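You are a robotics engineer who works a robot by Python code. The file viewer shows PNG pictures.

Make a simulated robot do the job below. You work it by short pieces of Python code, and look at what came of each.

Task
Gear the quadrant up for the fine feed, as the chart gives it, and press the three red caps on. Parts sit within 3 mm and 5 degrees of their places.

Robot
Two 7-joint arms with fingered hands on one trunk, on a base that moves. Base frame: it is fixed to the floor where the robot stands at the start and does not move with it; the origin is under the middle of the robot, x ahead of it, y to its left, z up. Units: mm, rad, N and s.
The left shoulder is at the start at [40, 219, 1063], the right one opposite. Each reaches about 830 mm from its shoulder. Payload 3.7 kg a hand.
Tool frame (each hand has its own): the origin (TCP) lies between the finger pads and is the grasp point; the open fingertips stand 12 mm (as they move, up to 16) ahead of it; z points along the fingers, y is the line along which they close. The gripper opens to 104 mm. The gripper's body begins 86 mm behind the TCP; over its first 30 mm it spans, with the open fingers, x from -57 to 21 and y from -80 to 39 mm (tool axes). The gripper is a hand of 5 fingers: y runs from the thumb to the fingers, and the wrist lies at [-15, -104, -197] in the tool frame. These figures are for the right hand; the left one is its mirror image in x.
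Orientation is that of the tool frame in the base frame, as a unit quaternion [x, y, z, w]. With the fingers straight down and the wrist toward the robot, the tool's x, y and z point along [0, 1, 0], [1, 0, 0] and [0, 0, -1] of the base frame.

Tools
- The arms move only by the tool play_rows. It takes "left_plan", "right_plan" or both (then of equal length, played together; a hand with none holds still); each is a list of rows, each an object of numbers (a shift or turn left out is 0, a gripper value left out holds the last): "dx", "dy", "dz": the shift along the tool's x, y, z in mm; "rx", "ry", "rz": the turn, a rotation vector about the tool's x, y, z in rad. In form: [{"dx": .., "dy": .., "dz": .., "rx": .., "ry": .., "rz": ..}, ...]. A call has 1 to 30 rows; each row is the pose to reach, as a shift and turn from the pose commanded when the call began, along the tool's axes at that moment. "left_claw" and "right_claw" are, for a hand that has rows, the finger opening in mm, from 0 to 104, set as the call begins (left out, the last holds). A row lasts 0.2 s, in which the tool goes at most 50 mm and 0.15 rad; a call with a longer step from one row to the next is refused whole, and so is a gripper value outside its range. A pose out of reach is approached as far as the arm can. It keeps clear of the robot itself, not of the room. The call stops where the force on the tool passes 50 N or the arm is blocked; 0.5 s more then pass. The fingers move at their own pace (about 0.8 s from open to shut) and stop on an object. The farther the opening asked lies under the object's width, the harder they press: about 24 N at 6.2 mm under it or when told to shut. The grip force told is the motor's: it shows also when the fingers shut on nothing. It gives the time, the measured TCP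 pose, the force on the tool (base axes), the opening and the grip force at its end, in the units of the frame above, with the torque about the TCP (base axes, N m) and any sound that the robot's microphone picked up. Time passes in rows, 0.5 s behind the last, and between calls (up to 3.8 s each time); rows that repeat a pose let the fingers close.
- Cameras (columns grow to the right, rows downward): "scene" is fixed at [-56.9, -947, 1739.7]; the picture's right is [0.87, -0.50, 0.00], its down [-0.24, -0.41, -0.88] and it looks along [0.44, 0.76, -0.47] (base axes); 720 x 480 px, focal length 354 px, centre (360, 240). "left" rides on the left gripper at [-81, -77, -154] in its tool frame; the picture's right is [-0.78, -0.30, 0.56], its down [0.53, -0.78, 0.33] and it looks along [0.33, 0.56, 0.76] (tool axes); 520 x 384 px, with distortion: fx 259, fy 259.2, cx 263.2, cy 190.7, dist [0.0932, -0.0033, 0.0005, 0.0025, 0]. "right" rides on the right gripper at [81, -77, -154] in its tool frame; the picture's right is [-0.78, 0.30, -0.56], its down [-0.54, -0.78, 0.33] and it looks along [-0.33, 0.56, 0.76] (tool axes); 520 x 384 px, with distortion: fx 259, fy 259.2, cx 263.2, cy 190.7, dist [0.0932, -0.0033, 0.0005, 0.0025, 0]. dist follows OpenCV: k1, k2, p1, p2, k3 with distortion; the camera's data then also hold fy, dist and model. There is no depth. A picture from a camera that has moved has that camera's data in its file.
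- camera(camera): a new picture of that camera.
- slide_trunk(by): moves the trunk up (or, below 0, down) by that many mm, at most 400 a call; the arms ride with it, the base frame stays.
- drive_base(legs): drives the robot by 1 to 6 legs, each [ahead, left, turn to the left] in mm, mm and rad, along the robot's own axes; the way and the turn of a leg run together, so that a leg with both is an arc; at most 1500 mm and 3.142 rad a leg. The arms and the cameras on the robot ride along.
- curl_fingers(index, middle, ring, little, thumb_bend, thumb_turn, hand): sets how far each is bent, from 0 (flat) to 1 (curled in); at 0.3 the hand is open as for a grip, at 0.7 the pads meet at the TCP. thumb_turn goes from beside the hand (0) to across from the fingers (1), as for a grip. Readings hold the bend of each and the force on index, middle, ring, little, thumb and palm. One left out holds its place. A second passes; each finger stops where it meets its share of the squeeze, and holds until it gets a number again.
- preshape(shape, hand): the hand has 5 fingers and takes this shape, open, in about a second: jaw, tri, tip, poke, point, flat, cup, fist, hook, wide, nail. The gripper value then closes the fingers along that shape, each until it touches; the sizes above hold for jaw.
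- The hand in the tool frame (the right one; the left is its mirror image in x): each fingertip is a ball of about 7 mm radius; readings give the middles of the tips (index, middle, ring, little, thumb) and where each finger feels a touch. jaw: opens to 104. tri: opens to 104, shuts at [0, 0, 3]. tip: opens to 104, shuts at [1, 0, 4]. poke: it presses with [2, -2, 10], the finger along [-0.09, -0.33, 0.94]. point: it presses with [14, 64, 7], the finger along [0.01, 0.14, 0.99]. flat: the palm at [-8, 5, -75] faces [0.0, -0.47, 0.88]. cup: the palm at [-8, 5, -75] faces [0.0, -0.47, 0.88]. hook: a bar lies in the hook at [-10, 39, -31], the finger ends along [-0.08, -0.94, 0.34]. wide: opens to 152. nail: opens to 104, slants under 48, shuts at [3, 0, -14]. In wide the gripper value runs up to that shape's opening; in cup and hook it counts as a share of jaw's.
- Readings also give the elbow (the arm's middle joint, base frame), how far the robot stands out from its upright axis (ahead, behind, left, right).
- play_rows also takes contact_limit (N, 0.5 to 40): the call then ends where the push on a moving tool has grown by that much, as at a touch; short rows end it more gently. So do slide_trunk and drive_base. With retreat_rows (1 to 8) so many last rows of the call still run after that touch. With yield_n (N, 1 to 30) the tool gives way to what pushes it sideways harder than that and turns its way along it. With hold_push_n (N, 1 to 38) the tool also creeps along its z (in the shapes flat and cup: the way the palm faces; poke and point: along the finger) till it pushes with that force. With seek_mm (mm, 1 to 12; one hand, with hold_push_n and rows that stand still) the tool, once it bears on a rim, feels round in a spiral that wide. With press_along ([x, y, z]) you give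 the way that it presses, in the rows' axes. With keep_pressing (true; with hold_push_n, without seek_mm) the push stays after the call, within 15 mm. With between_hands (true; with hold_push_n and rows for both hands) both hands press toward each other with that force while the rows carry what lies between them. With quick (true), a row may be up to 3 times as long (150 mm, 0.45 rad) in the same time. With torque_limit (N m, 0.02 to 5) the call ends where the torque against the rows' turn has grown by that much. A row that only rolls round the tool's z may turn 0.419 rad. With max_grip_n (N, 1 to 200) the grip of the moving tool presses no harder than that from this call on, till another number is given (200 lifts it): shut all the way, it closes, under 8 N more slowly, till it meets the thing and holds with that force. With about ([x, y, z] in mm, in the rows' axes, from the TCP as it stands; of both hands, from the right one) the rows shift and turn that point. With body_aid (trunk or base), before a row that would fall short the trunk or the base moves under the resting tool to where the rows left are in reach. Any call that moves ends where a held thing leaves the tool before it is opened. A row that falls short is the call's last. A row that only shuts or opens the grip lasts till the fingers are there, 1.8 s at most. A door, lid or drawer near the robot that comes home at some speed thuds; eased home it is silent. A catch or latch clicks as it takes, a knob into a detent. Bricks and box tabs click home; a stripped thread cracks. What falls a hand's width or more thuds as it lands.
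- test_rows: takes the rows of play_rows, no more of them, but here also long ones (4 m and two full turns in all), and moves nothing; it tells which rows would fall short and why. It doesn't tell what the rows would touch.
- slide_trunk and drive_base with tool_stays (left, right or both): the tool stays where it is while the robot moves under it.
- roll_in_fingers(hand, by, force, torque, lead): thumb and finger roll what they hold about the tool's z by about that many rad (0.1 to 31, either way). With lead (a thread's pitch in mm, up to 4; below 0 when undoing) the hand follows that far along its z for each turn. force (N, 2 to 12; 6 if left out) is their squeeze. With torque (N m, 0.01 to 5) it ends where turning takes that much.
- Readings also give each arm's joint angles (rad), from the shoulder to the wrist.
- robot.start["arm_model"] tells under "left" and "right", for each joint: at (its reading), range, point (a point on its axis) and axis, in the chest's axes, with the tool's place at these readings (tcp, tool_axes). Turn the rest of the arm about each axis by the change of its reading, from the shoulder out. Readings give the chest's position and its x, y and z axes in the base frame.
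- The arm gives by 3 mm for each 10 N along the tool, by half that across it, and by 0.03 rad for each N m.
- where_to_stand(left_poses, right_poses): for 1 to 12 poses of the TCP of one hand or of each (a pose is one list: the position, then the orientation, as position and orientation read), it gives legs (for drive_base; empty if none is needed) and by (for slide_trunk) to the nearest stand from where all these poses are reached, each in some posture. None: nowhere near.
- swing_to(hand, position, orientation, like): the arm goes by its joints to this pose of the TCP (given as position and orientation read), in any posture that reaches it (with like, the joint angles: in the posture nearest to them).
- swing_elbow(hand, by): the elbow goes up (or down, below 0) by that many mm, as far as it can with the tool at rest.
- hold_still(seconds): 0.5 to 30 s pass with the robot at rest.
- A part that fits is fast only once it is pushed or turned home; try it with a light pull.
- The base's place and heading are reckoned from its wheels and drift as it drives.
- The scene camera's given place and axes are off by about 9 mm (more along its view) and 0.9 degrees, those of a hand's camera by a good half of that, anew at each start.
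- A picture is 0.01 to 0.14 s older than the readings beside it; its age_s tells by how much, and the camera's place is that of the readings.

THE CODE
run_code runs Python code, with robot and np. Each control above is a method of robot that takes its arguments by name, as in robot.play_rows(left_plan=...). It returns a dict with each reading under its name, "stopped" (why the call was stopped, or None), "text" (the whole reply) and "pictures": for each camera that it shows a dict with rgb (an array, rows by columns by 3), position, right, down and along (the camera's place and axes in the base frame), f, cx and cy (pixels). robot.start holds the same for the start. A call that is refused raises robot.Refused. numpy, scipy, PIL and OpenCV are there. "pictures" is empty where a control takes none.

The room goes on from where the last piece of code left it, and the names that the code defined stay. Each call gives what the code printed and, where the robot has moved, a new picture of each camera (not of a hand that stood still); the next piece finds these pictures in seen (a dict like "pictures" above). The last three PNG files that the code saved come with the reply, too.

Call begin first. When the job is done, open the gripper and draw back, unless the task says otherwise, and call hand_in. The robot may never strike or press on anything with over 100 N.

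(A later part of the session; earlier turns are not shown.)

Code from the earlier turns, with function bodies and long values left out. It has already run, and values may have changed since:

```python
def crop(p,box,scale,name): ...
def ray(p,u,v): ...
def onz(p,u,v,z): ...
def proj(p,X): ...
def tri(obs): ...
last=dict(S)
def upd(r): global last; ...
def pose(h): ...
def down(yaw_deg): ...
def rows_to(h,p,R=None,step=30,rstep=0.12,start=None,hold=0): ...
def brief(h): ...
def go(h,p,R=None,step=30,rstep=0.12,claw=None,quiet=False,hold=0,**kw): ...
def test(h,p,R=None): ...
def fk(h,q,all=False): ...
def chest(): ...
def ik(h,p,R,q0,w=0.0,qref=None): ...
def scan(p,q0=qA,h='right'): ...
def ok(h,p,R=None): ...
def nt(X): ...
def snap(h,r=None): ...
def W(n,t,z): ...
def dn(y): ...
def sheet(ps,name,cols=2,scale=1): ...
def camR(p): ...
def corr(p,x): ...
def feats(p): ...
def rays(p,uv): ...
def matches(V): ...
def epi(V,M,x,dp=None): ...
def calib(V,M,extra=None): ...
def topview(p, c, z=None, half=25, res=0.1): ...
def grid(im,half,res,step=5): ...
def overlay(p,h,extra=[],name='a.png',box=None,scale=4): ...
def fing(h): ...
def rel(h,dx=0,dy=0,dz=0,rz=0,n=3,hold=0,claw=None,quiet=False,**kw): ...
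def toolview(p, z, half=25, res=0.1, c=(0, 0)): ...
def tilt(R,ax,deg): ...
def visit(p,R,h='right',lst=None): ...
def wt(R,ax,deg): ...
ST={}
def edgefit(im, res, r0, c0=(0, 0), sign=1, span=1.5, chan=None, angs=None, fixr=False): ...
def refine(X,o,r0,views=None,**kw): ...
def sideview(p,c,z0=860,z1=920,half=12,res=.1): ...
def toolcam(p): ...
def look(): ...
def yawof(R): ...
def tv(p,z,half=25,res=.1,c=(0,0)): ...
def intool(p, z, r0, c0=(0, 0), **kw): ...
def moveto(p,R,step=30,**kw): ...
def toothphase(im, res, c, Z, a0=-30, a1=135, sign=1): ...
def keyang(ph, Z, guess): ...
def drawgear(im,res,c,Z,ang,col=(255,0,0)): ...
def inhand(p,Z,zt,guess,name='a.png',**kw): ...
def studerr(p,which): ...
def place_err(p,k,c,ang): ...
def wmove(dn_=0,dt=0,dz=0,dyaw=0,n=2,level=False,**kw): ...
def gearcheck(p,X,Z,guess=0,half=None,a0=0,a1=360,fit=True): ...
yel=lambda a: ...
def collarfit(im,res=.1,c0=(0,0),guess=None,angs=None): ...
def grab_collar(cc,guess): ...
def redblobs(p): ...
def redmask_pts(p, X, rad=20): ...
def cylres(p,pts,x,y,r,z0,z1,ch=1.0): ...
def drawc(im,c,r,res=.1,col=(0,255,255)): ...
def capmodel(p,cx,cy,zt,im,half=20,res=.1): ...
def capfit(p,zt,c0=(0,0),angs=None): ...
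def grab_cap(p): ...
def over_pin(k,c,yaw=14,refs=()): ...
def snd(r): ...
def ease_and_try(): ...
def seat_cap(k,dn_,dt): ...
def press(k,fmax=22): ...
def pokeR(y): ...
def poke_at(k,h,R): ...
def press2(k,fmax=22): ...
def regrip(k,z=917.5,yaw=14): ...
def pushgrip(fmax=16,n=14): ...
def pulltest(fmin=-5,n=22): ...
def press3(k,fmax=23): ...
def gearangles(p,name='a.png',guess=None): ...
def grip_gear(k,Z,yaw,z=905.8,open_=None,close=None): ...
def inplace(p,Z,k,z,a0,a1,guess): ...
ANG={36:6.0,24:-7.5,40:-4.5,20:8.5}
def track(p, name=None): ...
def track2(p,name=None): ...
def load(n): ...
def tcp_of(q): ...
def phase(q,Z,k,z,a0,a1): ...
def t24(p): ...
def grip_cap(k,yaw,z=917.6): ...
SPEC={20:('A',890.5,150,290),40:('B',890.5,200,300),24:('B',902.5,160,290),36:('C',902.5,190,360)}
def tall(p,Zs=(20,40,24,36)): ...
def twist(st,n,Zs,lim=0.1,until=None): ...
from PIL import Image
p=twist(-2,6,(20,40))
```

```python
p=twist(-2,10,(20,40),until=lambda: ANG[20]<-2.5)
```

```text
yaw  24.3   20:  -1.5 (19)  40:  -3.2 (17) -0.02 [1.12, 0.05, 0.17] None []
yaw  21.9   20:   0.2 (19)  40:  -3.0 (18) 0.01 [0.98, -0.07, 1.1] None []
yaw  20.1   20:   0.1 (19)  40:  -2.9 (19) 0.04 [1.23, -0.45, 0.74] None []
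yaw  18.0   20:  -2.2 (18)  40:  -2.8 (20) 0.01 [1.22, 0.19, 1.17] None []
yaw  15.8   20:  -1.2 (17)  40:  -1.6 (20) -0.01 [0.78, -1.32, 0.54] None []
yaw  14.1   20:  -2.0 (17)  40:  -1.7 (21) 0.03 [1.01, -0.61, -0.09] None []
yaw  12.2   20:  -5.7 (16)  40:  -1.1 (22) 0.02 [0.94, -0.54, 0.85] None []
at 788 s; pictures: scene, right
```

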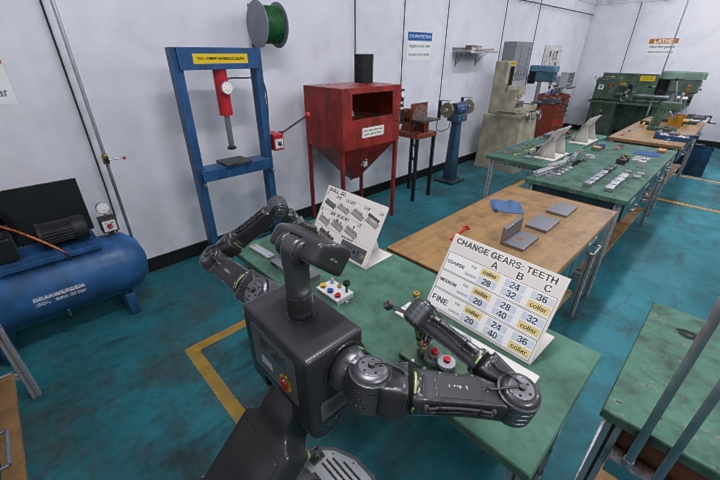

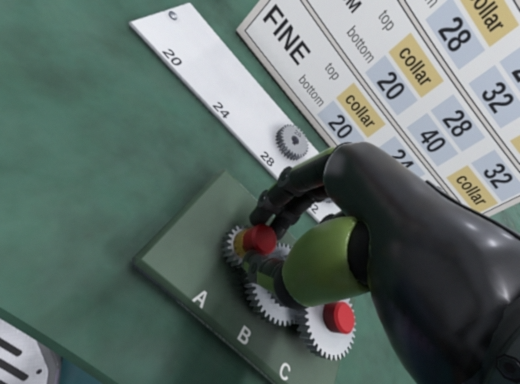

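```python
p=twist(2.1,7,(20,40))
print('--')
p=twist(-1.5,2,(20,40))
```

```text
yaw  13.9   20:  -5.6 (17)  40:   0.3 (21) 0.01 [1.08, -0.71, 0.59] None []
yaw  16.3   20:  -5.3 (17)  40:  -0.3 (18) -0.01 [0.87, -0.83, 0.22] None []
yaw  18.4   20:  -0.0 (18)  40:  -0.7 (18) -0.01 [1.25, -0.46, 1.13] None []
yaw  20.4   20:  -0.2 (20)  40:   0.1 (19) -0.06 [0.74, -0.52, -0.1] None []
yaw  22.6   20:  -0.4 (20)  40:   0.8 (18) 0.0 [1.07, -0.54, 0.29] None []
yaw  24.7   20:  -0.9 (20)  40:  -0.1 (17) -0.03 [1.36, -0.72, -0.08] None []
yaw  26.4   20:   1.0 (21)  40:  -0.3 (18) -0.01 [2.6, -1.49, 0.16] None []
--
yaw  25.5   20:  -0.9 (20)  40:   0.1 (17) 0.02 [1.98, -1.2, 0.97] None []
yaw  24.0   20:  -2.3 (20)  40:   0.0 (19) 0.01 [1.85, -1.66, 0.06] None []
at 802 s; pictures: scene, right
```

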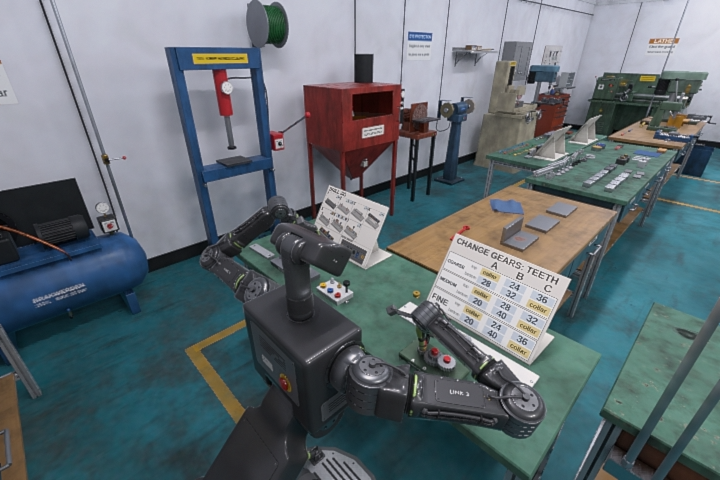

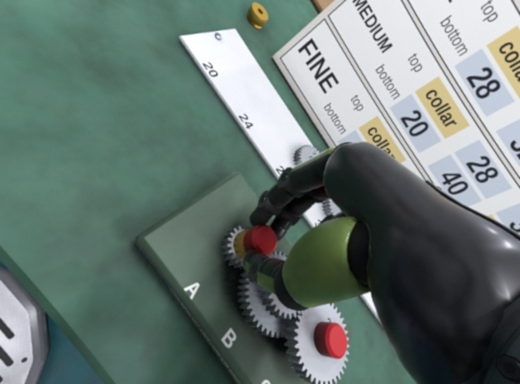

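```python
p=twist(1.0,1,(20,40))
r=rel('right',n=4,claw=22,quiet=True); print(snd(r))
r=rel('right',n=4,claw=34,quiet=True); print(snd(r))
p=look(); print(tall(p,(20,40)))
r=wmove(0,0,28,0,n=4)
moveto(W(520,-550,965),dn(25),quiet=True); p=look(); print(track(p,'a.png'))
```

```text
yaw  24.5   20:  -2.1 (21)  40:  -0.4 (19) 0.02 [1.59, -1.24, -0.4] None []
[]
[]
  20:  -2.0 (21)  40:  -1.1 (15)
right pos [ 560.4 -313.1  944.2] yaw 39.2 z [ 0.004  0.    -1.   ] F [-0.2, 0.1, 0.0] T [-0.03, -0.01, 0.0] gap 34.9 grip 0.2 stopped: None
 tips [[8.6, 23.8, 4.4], [-8.1, 24.6, 4.5]] [0.1, -25.2, 3.2] ff [0.1, 0.1, 0.0, 0.0, 0.0, 0.0] touch None
{36: -2.5, 24: 1.1, 40: 0.3, 20: -3.6}
at 809 s; pictures: scene, right, a.png
```

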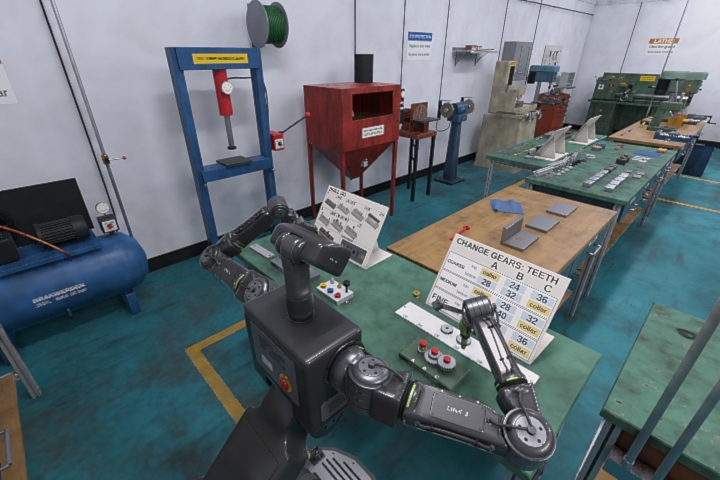

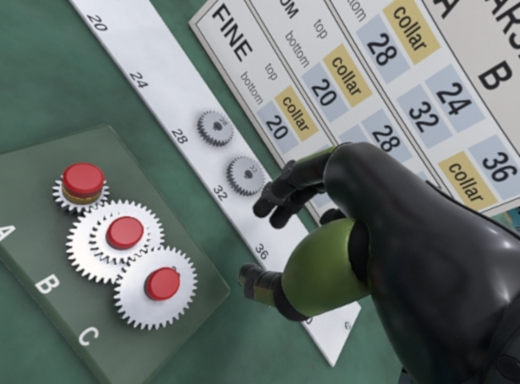

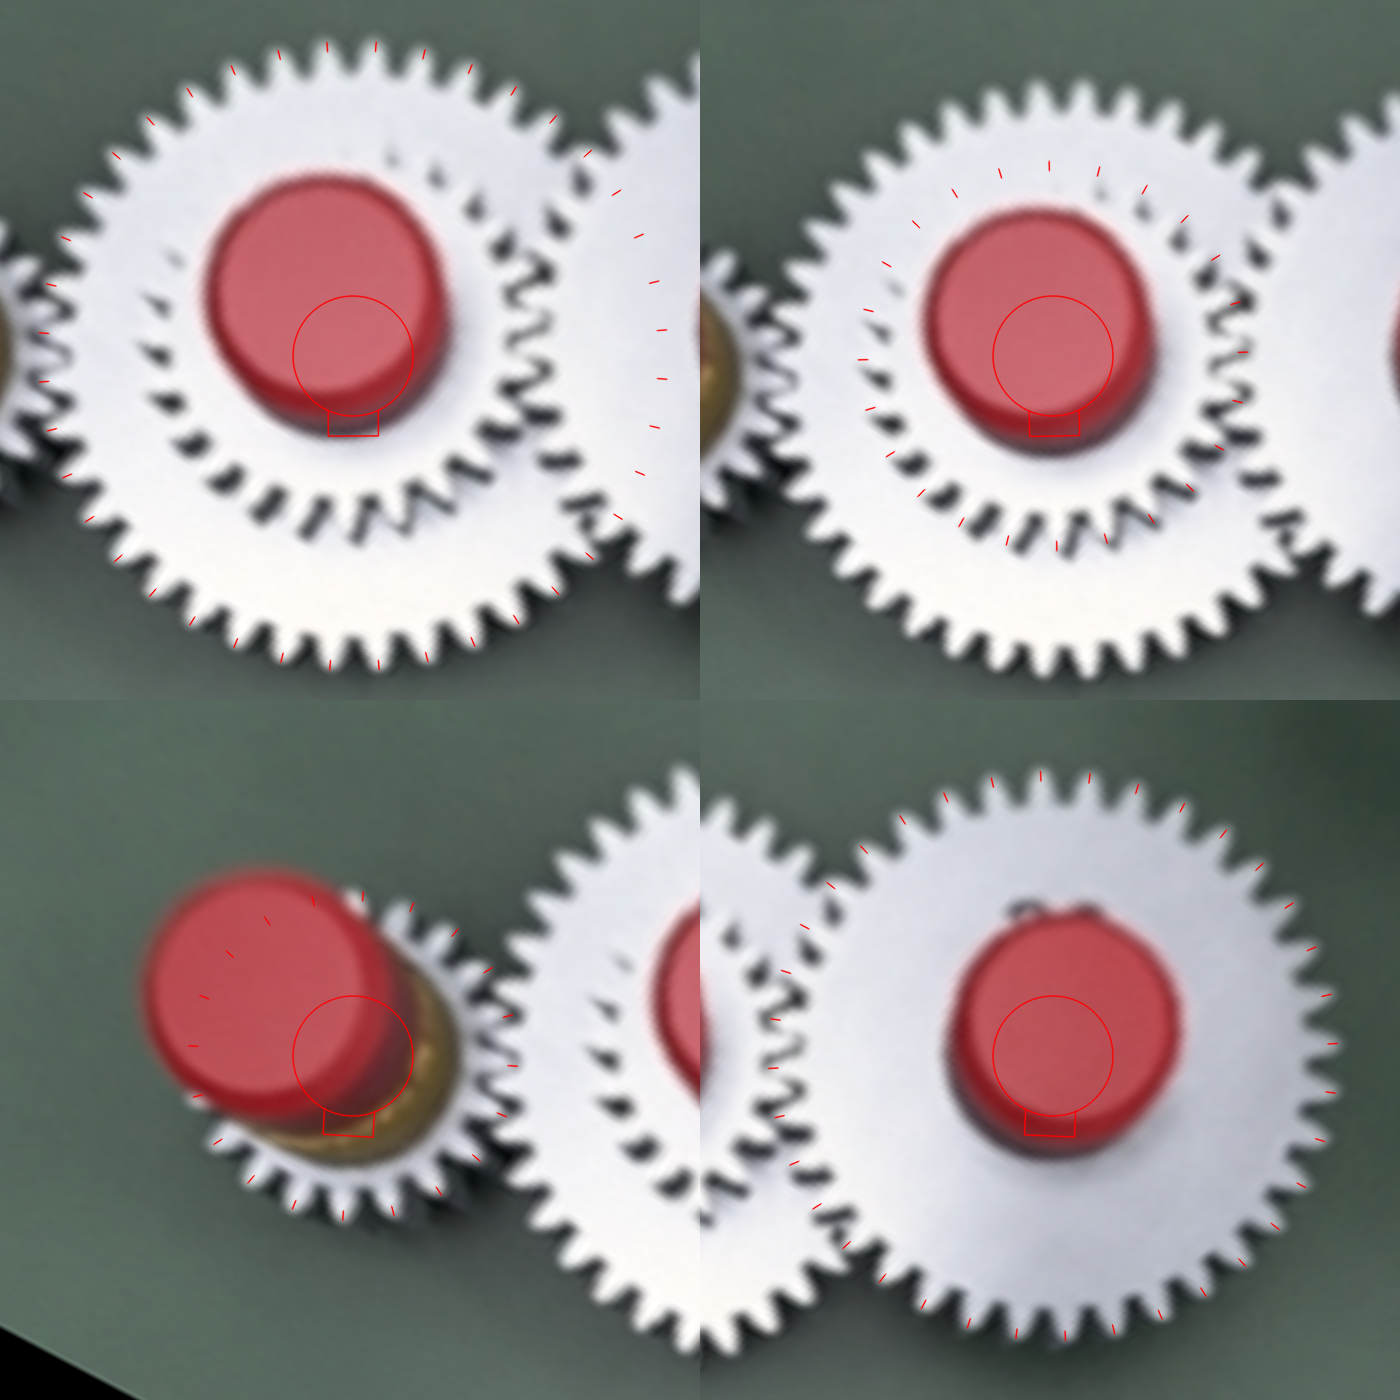

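```python
moveto(W(490,-520,965),dn(22),quiet=True)
grip_cap('B',22)
p=look(); print(yawof(p['tcp'][1]),tall(p))
```

```text
z 945.4  need dn -0.22 dt -0.30  key now 0.37  tilt [0.15 0.04]
z 923.6  need dn 1.26 dt -1.26  key now 0.38  tilt [0.08 0.15]
right pos [ 573.2 -357.2  917.8] yaw 37.0 z [ 0.002  0.004 -1.   ] F [0.3, 0.1, -0.2] T [-0.01, -0.03, -0.01] gap 16.9 grip 4.9 stopped: None
 tips [[8.8, 15.6, 3.6], [-8.5, 14.4, 3.7]] [0.5, -15.9, 2.7] ff [3.0, 3.6, 0.1, 0.1, 5.3, 0.0] touch [[5.3, 11.3, 3.5], [-6.3, 10.3, 3.7], None, None, [0.2, -9.6, 2.3]]
22.381926286208365   20:  -2.2 (35)  40:   1.8 (30)  24:   3.5 (17)  36:  -2.1 (19)
at 818 s; pictures: scene, right
```

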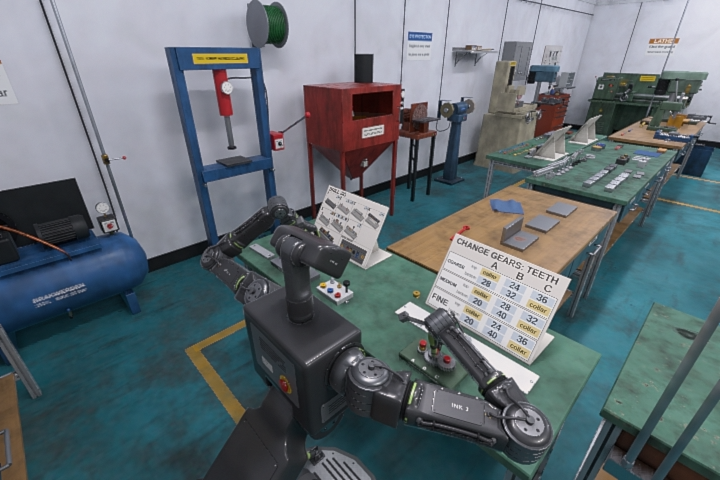

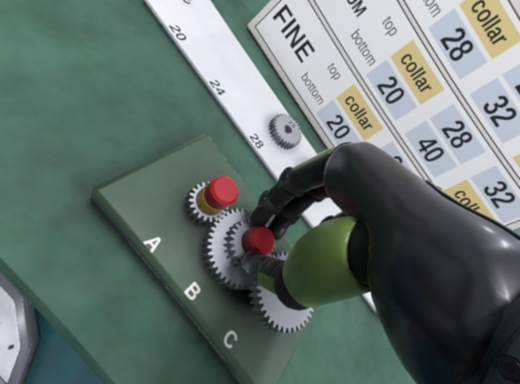

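```python
p=twist(-1.5,8,(20,40,24,36),until=lambda: ANG[40]<-2.8 or ANG[24]<-4.5)
```

```text
yaw  20.6   20:  -2.4 (34)  40:   1.2 (29)  24:   2.4 (17)  36:  -1.8 (18) 0.01 [1.28, 0.0, 0.52] None []
yaw  19.1   20:  -2.9 (36)  40:   1.2 (30)  24:   4.6 (17)  36:  -2.1 (18) 0.01 [1.06, -0.65, 0.08] None []
yaw  17.7   20:  -2.9 (37)  40:   0.6 (30)  24:   3.3 (17)  36:  -2.3 (19) 0.0 [1.33, 0.29, 1.51] None []
yaw  16.2   20:  -2.8 (35)  40:  -1.0 (28)  24:   5.1 (16)  36:  -2.5 (19) 0.02 [0.56, -0.73, 0.97] None []
yaw  14.8   20:  -0.3 (38)  40:  -2.4 (30)  24:   4.1 (17)  36:  -1.9 (21) 0.04 [0.6, 0.3, 0.62] None []
yaw  13.3   20:   2.6 (40)  40:  -3.4 (30)  24:  -2.1 (17)  36:  -2.5 (20) 0.03 [-0.75, 0.64, 0.1] None []
at 826 s; pictures: scene, right
```

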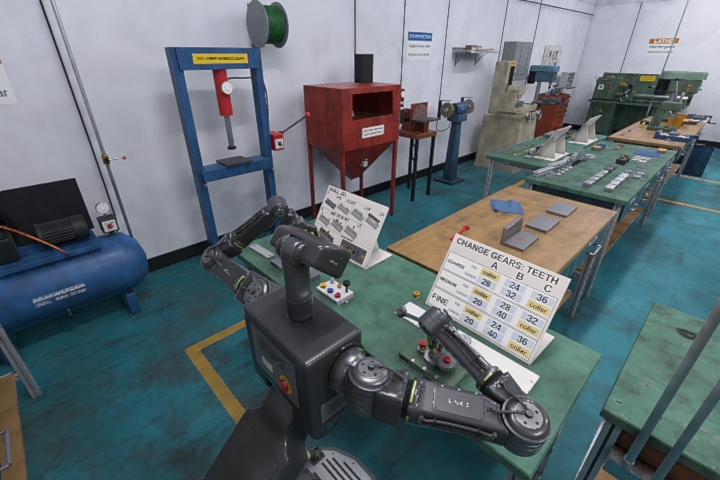

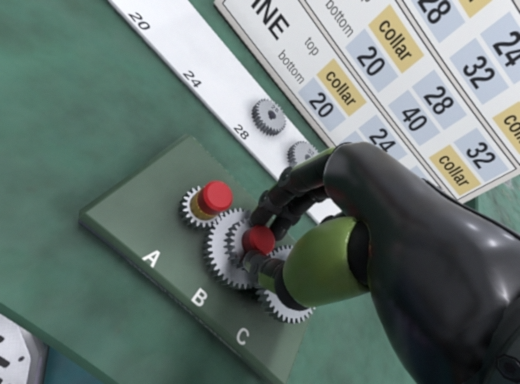

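```python
p=twist(2,14,(20,40,24,36),until=lambda: ANG[40]>1.0)
```

```text
yaw  15.0   20:   2.2 (36)  40:  -2.6 (28)  24:   4.1 (16)  36:  -2.1 (19) -0.01 [0.43, 0.64, -0.35] None []
yaw  17.3   20:   2.1 (36)  40:  -0.9 (28)  24:   4.4 (16)  36:  -1.6 (18) 0.0 [0.39, -0.1, -0.13] None []
yaw  18.9   20:  -0.1 (35)  40:   0.1 (29)  24:   4.0 (16)  36:  -1.7 (19) -0.02 [0.35, 0.62, 0.02] None []
yaw  21.0   20:  -3.1 (36)  40:   1.7 (31)  24:   4.6 (19)  36:  -1.5 (19) -0.05 [1.16, 0.9, -0.04] None []
at 830 s; pictures: scene, right
```

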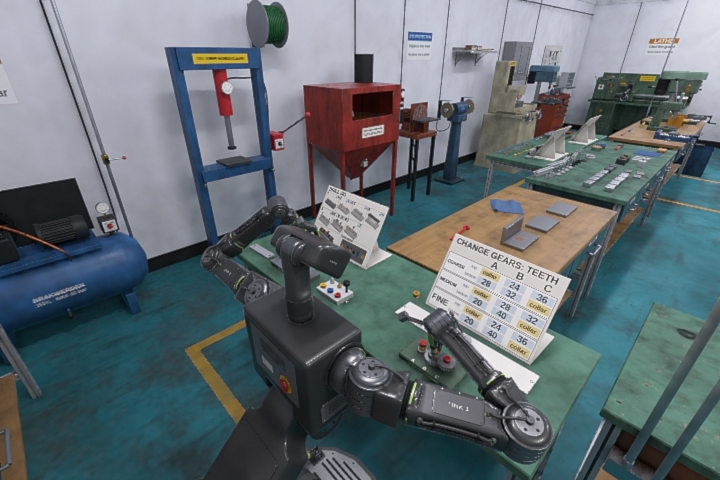

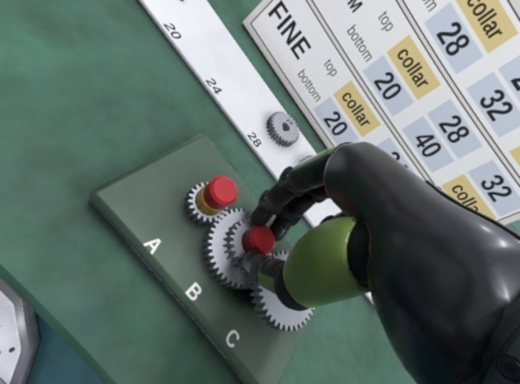

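```python
p=twist(1.6,10,(20,40,24,36),until=lambda: ANG[40]>7.5)
```

```text
yaw  23.0   20:  -6.6 (34)  40:   4.0 (29)  24:   3.9 (17)  36:  -2.3 (19) -0.03 [0.71, -0.48, 0.51] None []
yaw  24.3   20:  -9.3 (36)  40:   6.1 (32)  24:   4.6 (19)  36:  -2.6 (20) -0.02 [1.06, -0.58, 1.55] None []
yaw  25.9   20:  -9.0 (34)  40:   6.0 (31)  24:   5.4 (19)  36:  -3.0 (18) 0.01 [1.31, -0.83, 0.59] None []
yaw  27.5   20:  -9.9 (36)  40:   6.4 (35)  24:   6.1 (20)  36:  -3.4 (19) -0.02 [1.54, -0.02, -0.25] None []
yaw  29.2   20:  -9.8 (31)  40:   6.7 (31)  24:   4.8 (17)  36:  -3.2 (17) 0.0 [1.48, -0.28, 1.04] None []
yaw  30.9   20:  -9.9 (33)  40:   6.1 (34)  24:   5.9 (19)  36:  -3.2 (18) -0.01 [1.52, 0.0, 0.71] None []
yaw  32.0   20: -12.6 (30)  40:   6.6 (31)  24:   5.7 (17)  36:  -3.8 (16) -0.01 [2.01, -0.18, 0.99] None []
yaw  33.7   20: -12.3 (32)  40:   6.9 (34)  24:   6.2 (20)  36:  -4.2 (17) -0.04 [1.9, -0.41, 0.79] None []
yaw  35.4   20: -12.3 (29)  40:   6.9 (33)  24:   5.6 (19)  36:  -4.1 (16) -0.03 [1.93, 0.38, 1.66] None []
yaw  37.1   20: -12.4 (30)  40:   6.8 (35)  24:   6.1 (17)  36:  -4.1 (16) -0.05 [1.39, 0.07, 0.6] None []
at 845 s; pictures: scene, right
```

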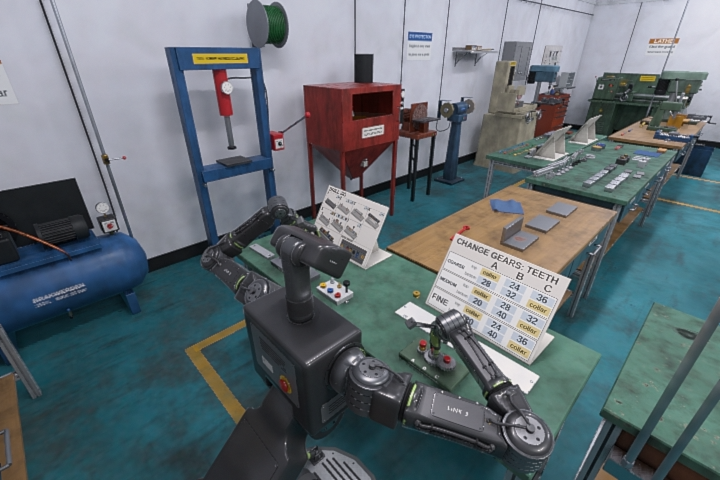

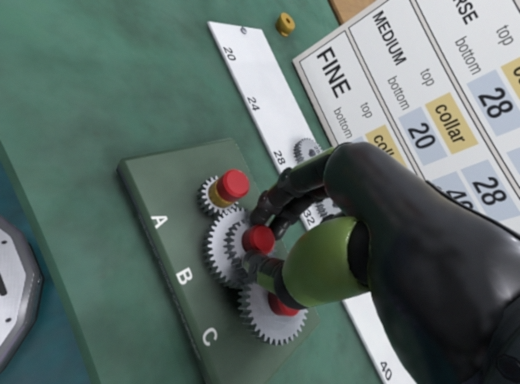

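```python
p=twist(1.5,5,(20,40,24,36),until=lambda: ANG[40]>8.0)
```

```text
yaw  38.7   20: -12.2 (28)  40:   7.0 (32)  24:   4.9 (17)  36:  -4.0 (15) -0.02 [1.92, 0.7, -0.04] None []
yaw  40.4   20: -12.4 (28)  40:   7.1 (34)  24:   4.7 (17)  36:  -4.0 (16) 0.0 [1.6, -0.35, -0.15] None []
yaw  41.6   20: -12.0 (28)  40:   7.3 (35)  24:   5.1 (17)  36:  -4.2 (15) -0.02 [0.96, -0.16, -0.12] None []
yaw  43.2   20: -11.9 (27)  40:   6.9 (35)  24:   5.1 (17)  36:  -4.2 (15) -0.01 [1.55, 0.22, -0.27] None []
yaw  44.4   20: -12.3 (25)  40:   6.3 (33)  24:   6.8 (15)  36:  -3.8 (13) 0.01 [2.23, 0.47, 0.91] None []
at 852 s; pictures: scene, right
```

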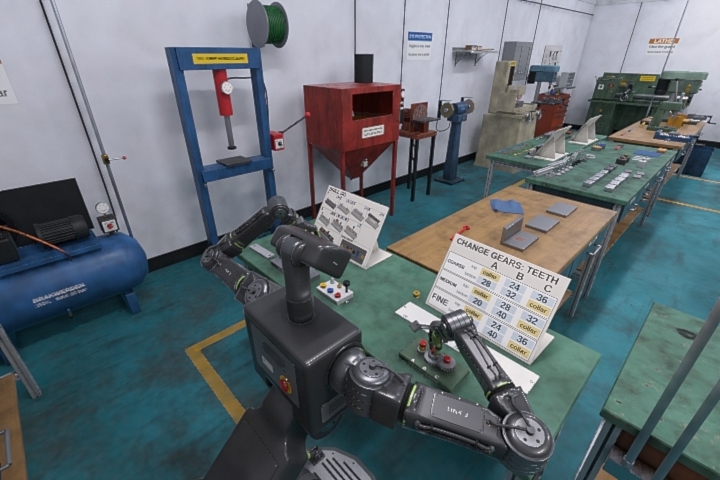

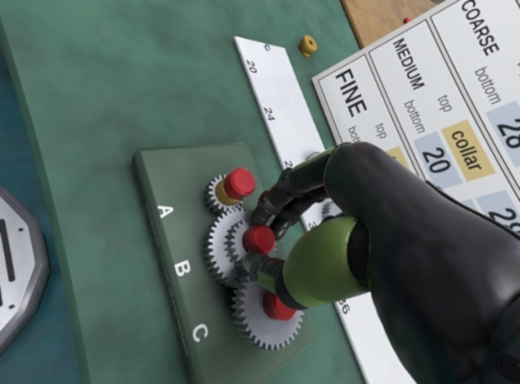

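```python
fing('right')
T=[]
for i in range(6):
    r=upd(robot.hold_still(seconds=0.5)); T.append(r['right_wrist_torque'])
print(np.mean(T,0),np.std(T,0))
print(r['text'])
p=look()
im=Image.fromarray(p['rgb'].astype(np.uint8)).crop((180,150,340,360)).resize((800,1050),Image.BICUBIC); im.save('z.png')
```

```text
tips [[8.3, 15.8, 4.3], [-9.2, 13.8, 4.2]] [-0.6, -14.1, 2.2] ff [4.5, 4.9, 0.0, 0.1, 6.2, 0.1] touch None
[ 0.01333333  0.015      -0.00166667] [0.01247219 0.01258306 0.00897527]
clock: 854.7
left_position: [392.9, 196.3, 1058.7]
left_orientation: [0.612, 0.791, -0.002, 0.001]
left_ft_force: [0.4, -0.2, 0.5]
left_mean force: [0.02, -0.11, 0.4]
left_wrist_torque: [0.0, 0.02, -0.01]
left_finger_gap: 40.6
left_grasp_force: 0.0
left_shape: tri
left_bend: [0.54, 0.54, 0.95, 0.96, 0.53, 1.0]
left_finger forces: [0.0, 0.0, 0.1, 0.1, 0.0, 0.1]
left_fingertips: [[-9.3, 27.2, 3.7], [9.0, 27.0, 3.8], [24.6, -7.6, -55.2], [37.3, -8.1, -61.3], [0.3, -27.9, 2.4]]
left_joint angles: [2.306, 1.674, -1.571, 2.135, 1.606, -1.653, 0.475]
left_elbow: [64.0, 247.0, 1075.7]
right_position: [573.8, -357.0, 917.7]
right_orientation: [0.267, 0.964, 0.0, -0.003]
right_ft_force: [3.3, 0.1, 0.6]
right_mean force: [2.16, 0.61, 0.6]
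right_wrist_torque: [0.02, 0.03, 0.01]
right_finger_gap: 16.8
right_grasp_force: 9.0
right_shape: tri
right_bend: [0.64, 0.65, 1.0, 1.0, 0.64, 1.0]
right_finger forces: [4.2, 5.0, 0.0, 0.1, 6.6, 0.1]
right_fingertips: [[8.3, 15.8, 4.3], [-8.7, 13.9, 3.8], [-25.1, -5.0, -64.9], [-37.4, -4.3, -70.8], [-0.6, -14.1, 2.2]]
right_touch: [[6.3, 11.3, 3.4], [-6.6, 10.4, 2.9], -, -, [1.0, -9.3, 3.1]]
right_joint angles: [1.407, 1.192, -1.255, 2.314, 1.424, -1.121, 0.361]
right_elbow: [452.4, -732.0, 1069.2]
trunk travel left (down, up): [-324.0, 148.0]
robot x, y, heading: [160.1, -283.4, 0.236]
stands out: [442.0, 389.0, 600.0, 574.0]
chest position: [164.6, -280.9, 1083.1]
chest axes: [[0.9715, 0.2371, -0.0006], [-0.2371, 0.9715, -0.0006], [0.0005, 0.0008, 1.0]]
at 855 s; pictures: scene, z.png
```

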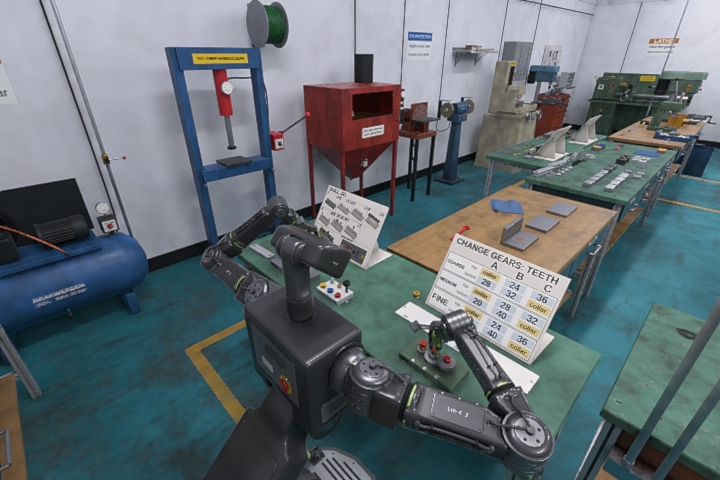

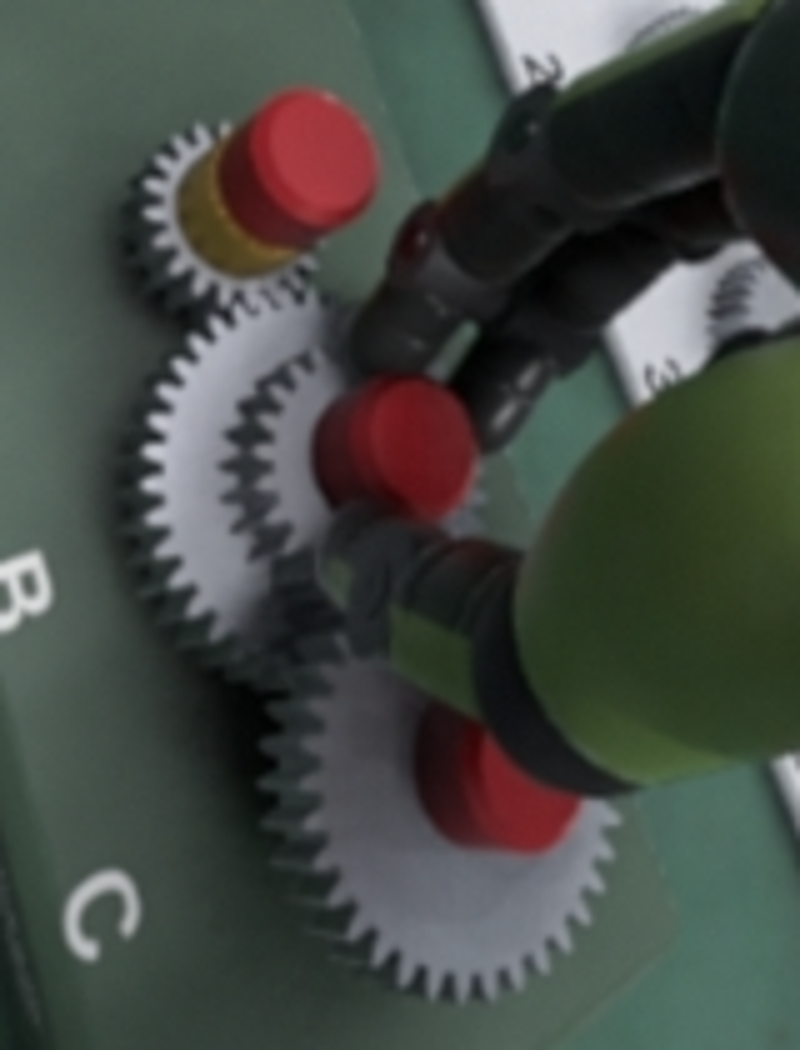

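```python
p=twist(2,6,(20,40,24,36),lim=0.08,until=lambda: ANG[40]>8.3 or ANG[36]<-6)
```

```text
yaw  46.6   20: -11.6 (25)  40:   6.9 (35)  24:   5.9 (17)  36:  -3.9 (15) -0.03 [2.53, -0.48, 0.25] None []
yaw  48.6   20: -12.6 (25)  40:   7.2 (37)  24:   6.4 (17)  36:  -4.1 (16) -0.06 [3.07, -0.4, 0.32] None []
yaw  50.7   20: -12.4 (23)  40:   7.0 (33)  24:   5.9 (15)  36:  -3.6 (14) -0.02 [2.97, -0.65, 0.97] None []
yaw  52.6   20: -12.8 (21)  40:   8.1 (32)  24:   7.7 (14)  36:  -4.5 (15) -0.06 [3.06, -0.39, -0.22] None []
yaw  54.6   20: -12.3 (19)  40:   7.6 (33)  24:   5.6 (14)  36:  -4.9 (15) -0.03 [2.97, 0.18, -0.07] None []
yaw  56.8   20: -14.8 (19)  40:   8.1 (33)  24:   6.0 (14)  36:  -4.7 (16) -0.04 [2.46, 0.45, -0.08] None []
at 863 s; pictures: scene, right
```

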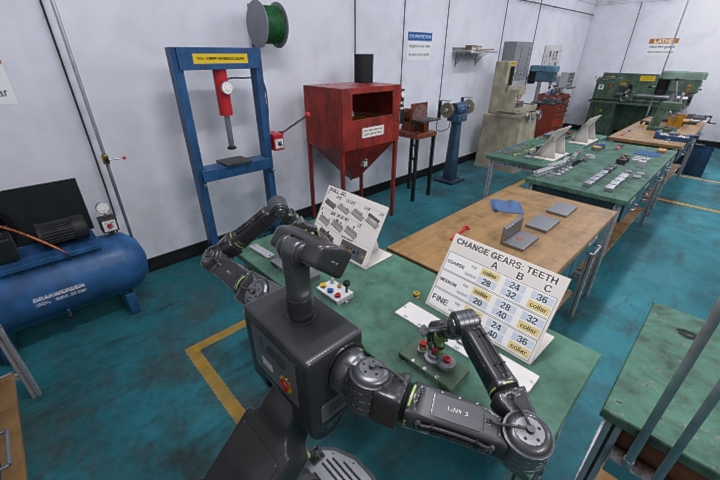

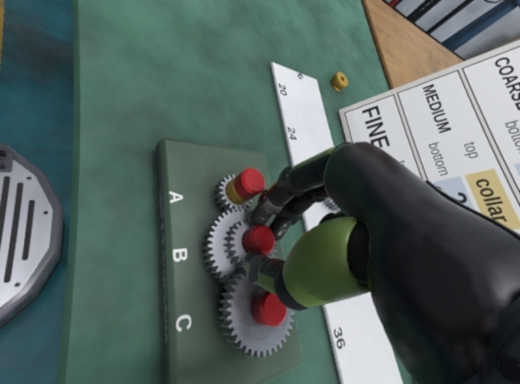

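```python
r=rel('right',n=4,claw=22,quiet=True); print(snd(r))
r=rel('right',n=4,claw=34,quiet=True); print(snd(r))
r=wmove(0,0,35,0,n=5,quiet=True)
moveto(W(520,-550,965),dn(25),quiet=True); p=look()
ANG[24]=7.0
print(track(p,'a.png'))
```

```text
[]
[]
{36: -5.2, 24: 7.8, 40: 7.9, 20: -14.6}
at 869 s; pictures: scene, right, a.png
```

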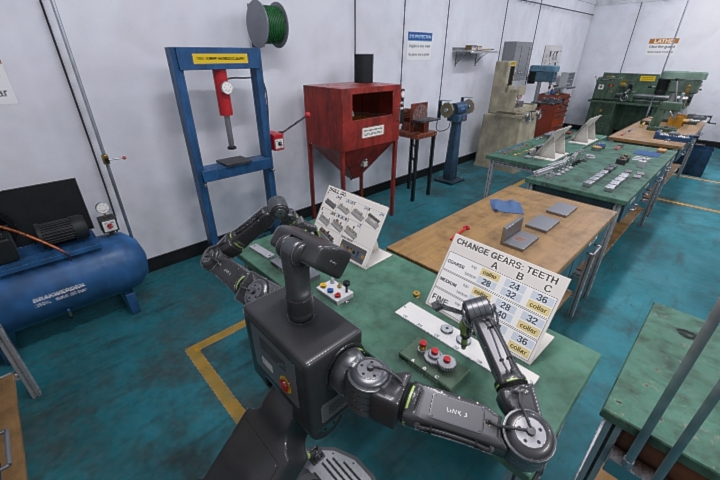

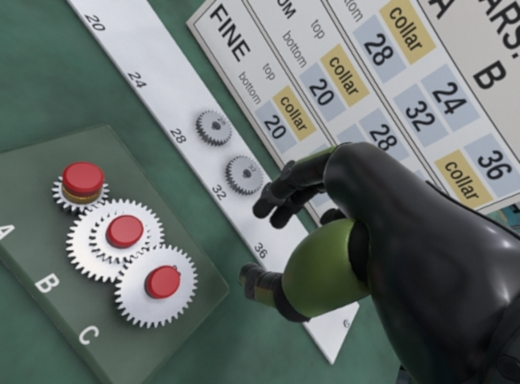

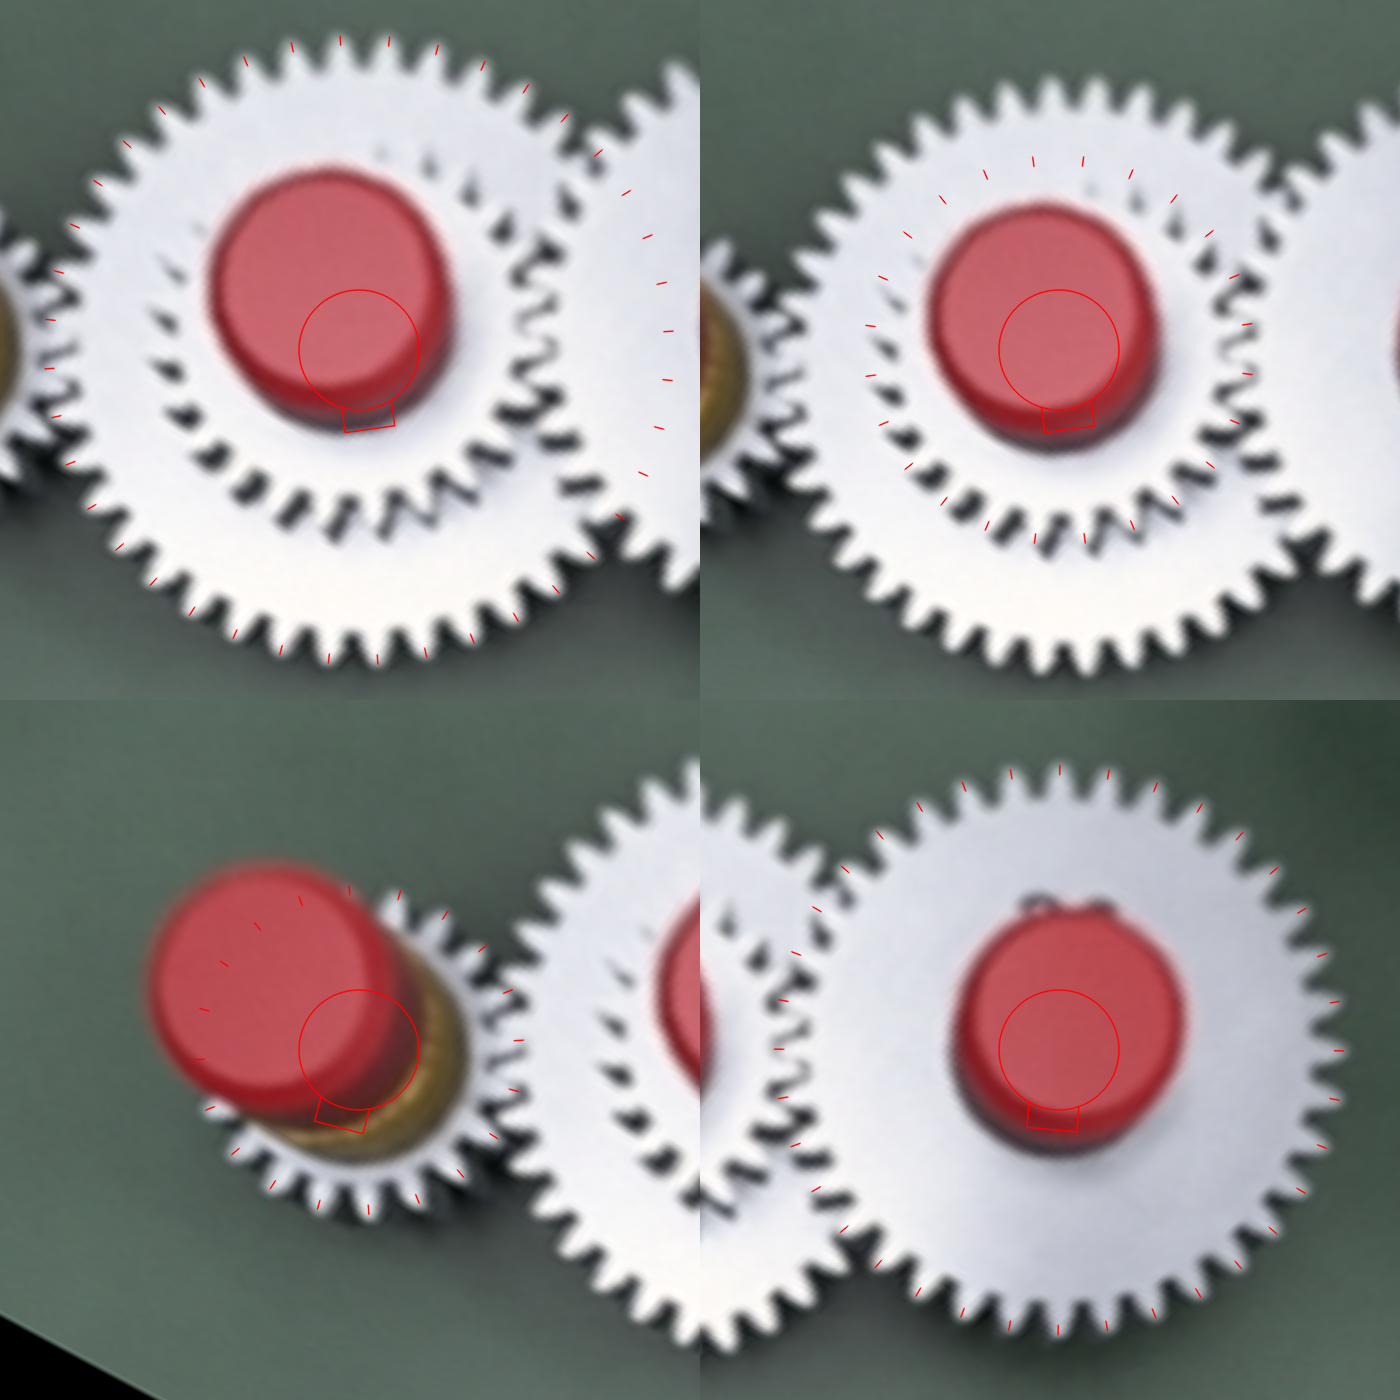

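```python
rel('right',n=4,claw=76,quiet=True)
grip_gear('B',40,6,893.5,close=(63,55,52))
p=look(); print(yawof(p['tcp'][1]),tall(p))
```

```text
z 943.9  need dn 0.45 dt -1.57  key now -0.09  tilt [-0.09  0.02]
z 903.4  need dn -0.81 dt -0.10  key now 0.04  tilt [-0.2   0.07]
right pos [ 571.8 -355.5  891.4] yaw 20.8 z [-0.004  0.001 -1.   ] F [0.4, 0.3, -1.2] T [0.03, 0.01, -0.01] gap 73.4 grip 0.1 stopped: None
 tips [[8.9, 45.3, 4.8], [-7.7, 44.9, 4.1]] [0.3, -46.2, 2.6] ff [0.0, 0.1, 0.0, 0.0, 0.0, 0.1] touch None
right pos [ 572.2 -355.5  891.6] yaw 20.8 z [-0.003  0.002 -1.   ] F [0.5, 0.3, -0.1] T [0.0, 0.01, -0.01] gap 61.8 grip 0.1 stopped: None
 tips [[8.9, 38.4, 4.0], [-7.9, 38.8, 4.1]] [0.4, -38.7, 3.0] ff [0.3, 0.4, 0.1, 0.0, 0.0, 0.1] touch [None, [-7.2, 32.9, 3.9], None, None, None]
right pos [ 572.3 -355.2  891.8] yaw 20.8 z [-0.003  0.002 -1.   ] F [1.8, 0.8, 0.1] T [0.0, -0.05, 0.02] gap 57.4 grip 11.2 stopped: None
 tips [[8.6, 37.0, 3.5], [-9.0, 36.7, 4.3]] [-0.1, -35.2, 3.2] ff [4.5, 3.9, 0.1, 0.0, 7.1, 0.1] touch [[7.0, 31.2, 3.5], [-7.8, 31.9, 3.7], None, None, [-0.7, -29.3, 3.1]]
right pos [ 572.2 -355.2  891.7] yaw 20.8 z [-0.003  0.002 -1.   ] F [1.6, 1.1, -0.1] T [0.01, -0.07, -0.03] gap 57.0 grip 17.6 stopped: None
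 tips [[8.6, 37.0, 3.5], [-9.0, 36.7, 4.3]] [-0.1, -35.2, 3.2] ff [6.1, 5.6, 0.1, 0.1, 10.2, 0.0] touch [[7.2, 31.4, 4.7], [-7.3, 31.8, 4.3], None, None, [-0.6, -29.8, 2.3]]
6.138308275287728   20: -14.7 (38)  40:   9.8 (23)  24:   8.4 (15)  36:  -6.4 ( 0)
at 879 s; pictures: scene, right
```

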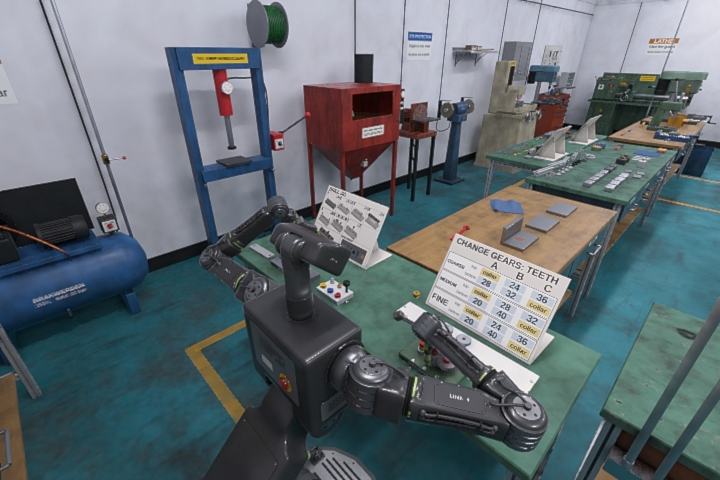

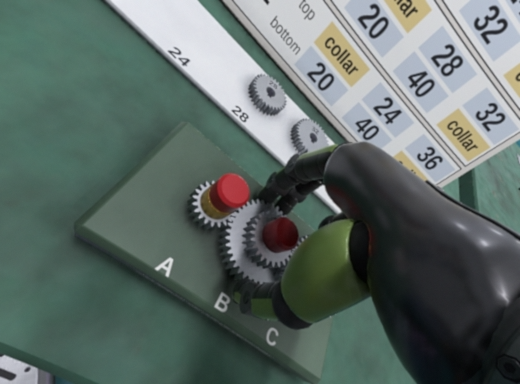

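```python
p=twist(1.2,5,(20,40,24),lim=0.1,until=lambda: abs(last['right_wrist_torque'][2])>0.12)
```

```text
yaw   7.0   20: -13.9 (36)  40:   7.4 (21)  24:   6.0 (15) -0.03 [0.31, 1.1, 0.5] None []
yaw   8.5   20: -14.5 (38)  40:   8.8 (23)  24:   6.9 (15) -0.01 [-0.13, 1.56, 0.64] None []
yaw   9.6   20: -14.9 (37)  40:   9.7 (22)  24:   7.6 (14) -0.06 [1.06, 0.62, -0.37] None []
yaw  10.7   20: -15.9 (39)  40:  10.5 (24)  24:   8.9 (15) 0.01 [1.06, 0.76, 0.86] None []
yaw  12.1   20: -17.5 (38)  40:  10.9 (24)  24:   9.4 (14) -0.06 [0.97, 0.64, 1.37] None []
at 886 s; pictures: scene, right
```

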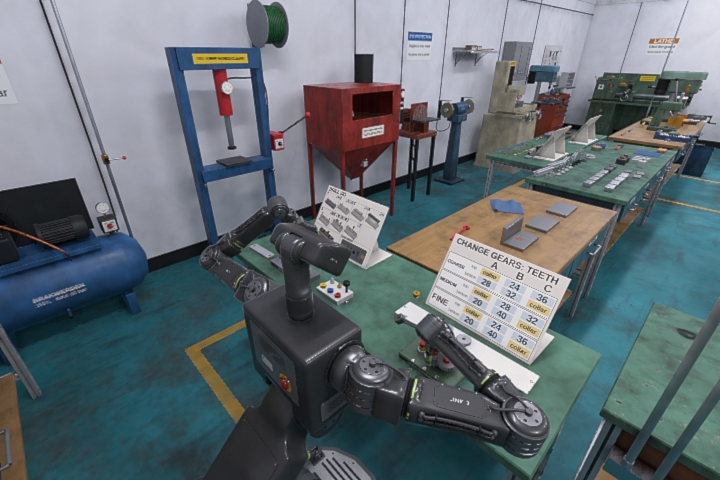

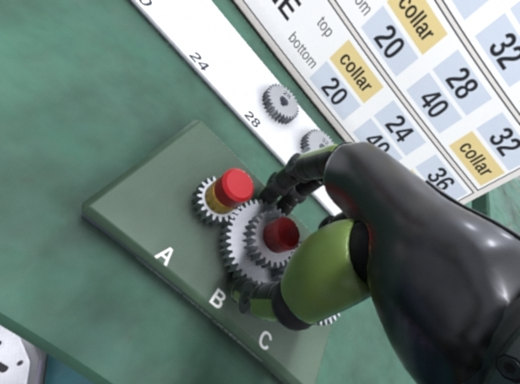

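```python
p=twist(1.3,4,(20,40,24),lim=0.1,until=lambda: abs(last['right_wrist_torque'][2])>0.12)
```

```text
yaw  13.1   20: -20.7 (35)  40:  12.4 (22)  24:  10.5 (13) -0.05 [-0.61, 1.31, 0.68] None []
yaw  14.5   20: -24.2 (37)  40:  14.9 (23)  24:  13.4 (14) -0.04 [0.53, 1.01, 0.4] None []
yaw  15.7   20: -26.3 (37)  40:  15.9 (23)  24:  14.3 (14) -0.03 [0.13, 1.07, 0.18] None []
yaw  17.2   20: -29.3 (40)  40:  17.2 (25)  24:  15.1 (15) -0.07 [0.7, 1.21, -0.25] None []
at 891 s; pictures: scene, right
```

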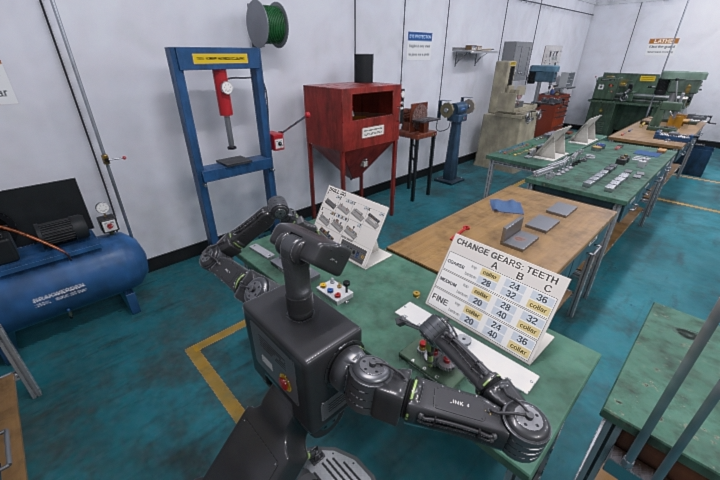

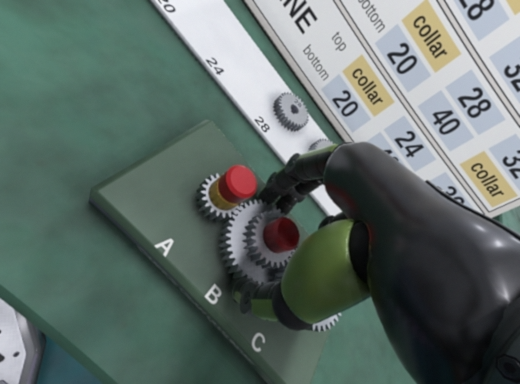

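```python
p=twist(-2,14,(20,40,24),lim=0.15,until=lambda: ANG[40]<-7.8)
print(last['right_joint angles'])
```

```text
yaw  15.4   20: -29.3 (37)  40:  15.3 (23)  24:  14.6 (14) 0.02 [0.28, 1.37, 0.26] None []
yaw  13.6   20: -27.6 (37)  40:  13.6 (23)  24:  11.6 (13) 0.02 [-0.08, 1.21, -0.17] None []
yaw  11.2   20: -22.5 (38)  40:  10.5 (24)  24:   8.1 (15) 0.03 [-0.48, 0.98, 0.43] None []
yaw   9.3   20: -19.7 (39)  40:   8.0 (24)  24:   7.3 (17) 0.03 [-0.98, 2.32, -0.19] None []
yaw   7.6   20: -16.9 (38)  40:   7.3 (23)  24:   5.0 (15) 0.04 [-0.34, 1.58, 1.38] None []
yaw   5.2   20: -11.6 (38)  40:   5.0 (22)  24:   3.3 (17) 0.01 [0.29, 0.94, -0.1] None []
yaw   3.3   20:  -7.0 (39)  40:   3.2 (22)  24:   2.5 (17) 0.02 [-0.94, 1.52, 1.36] None []
yaw   1.2   20:  -3.5 (37)  40:   1.1 (21)  24:   0.8 (16) 0.02 [-0.99, 1.78, 0.49] None []
yaw  -0.7   20:  -2.0 (37)  40:  -0.2 (21)  24:  -0.3 (16) 0.03 [-0.83, 1.82, 1.47] None []
yaw  -2.6   20:   3.9 (40)  40:  -2.1 (23)  24:  -1.3 (17) 0.04 [-0.12, 0.53, 2.11] None []
yaw  -4.8   20:   8.2 (39)  40:  -3.7 (22)  24:  -3.9 (16) 0.02 [-0.45, 0.84, 0.06] None []
yaw  -6.8   20:  12.8 (36)  40:  -6.5 (20)  24:  -6.0 (16) 0.02 [-0.34, 1.02, 1.7] None []
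yaw  -8.8   20:  17.1 (36)  40:  -8.8 (20)  24:  -7.9 (13) 0.08 [-0.95, 1.06, 0.92] None []
[1.41, 0.92, -1.401, 2.466, 0.899, -1.714, 1.597]
at 905 s; pictures: scene, right
```

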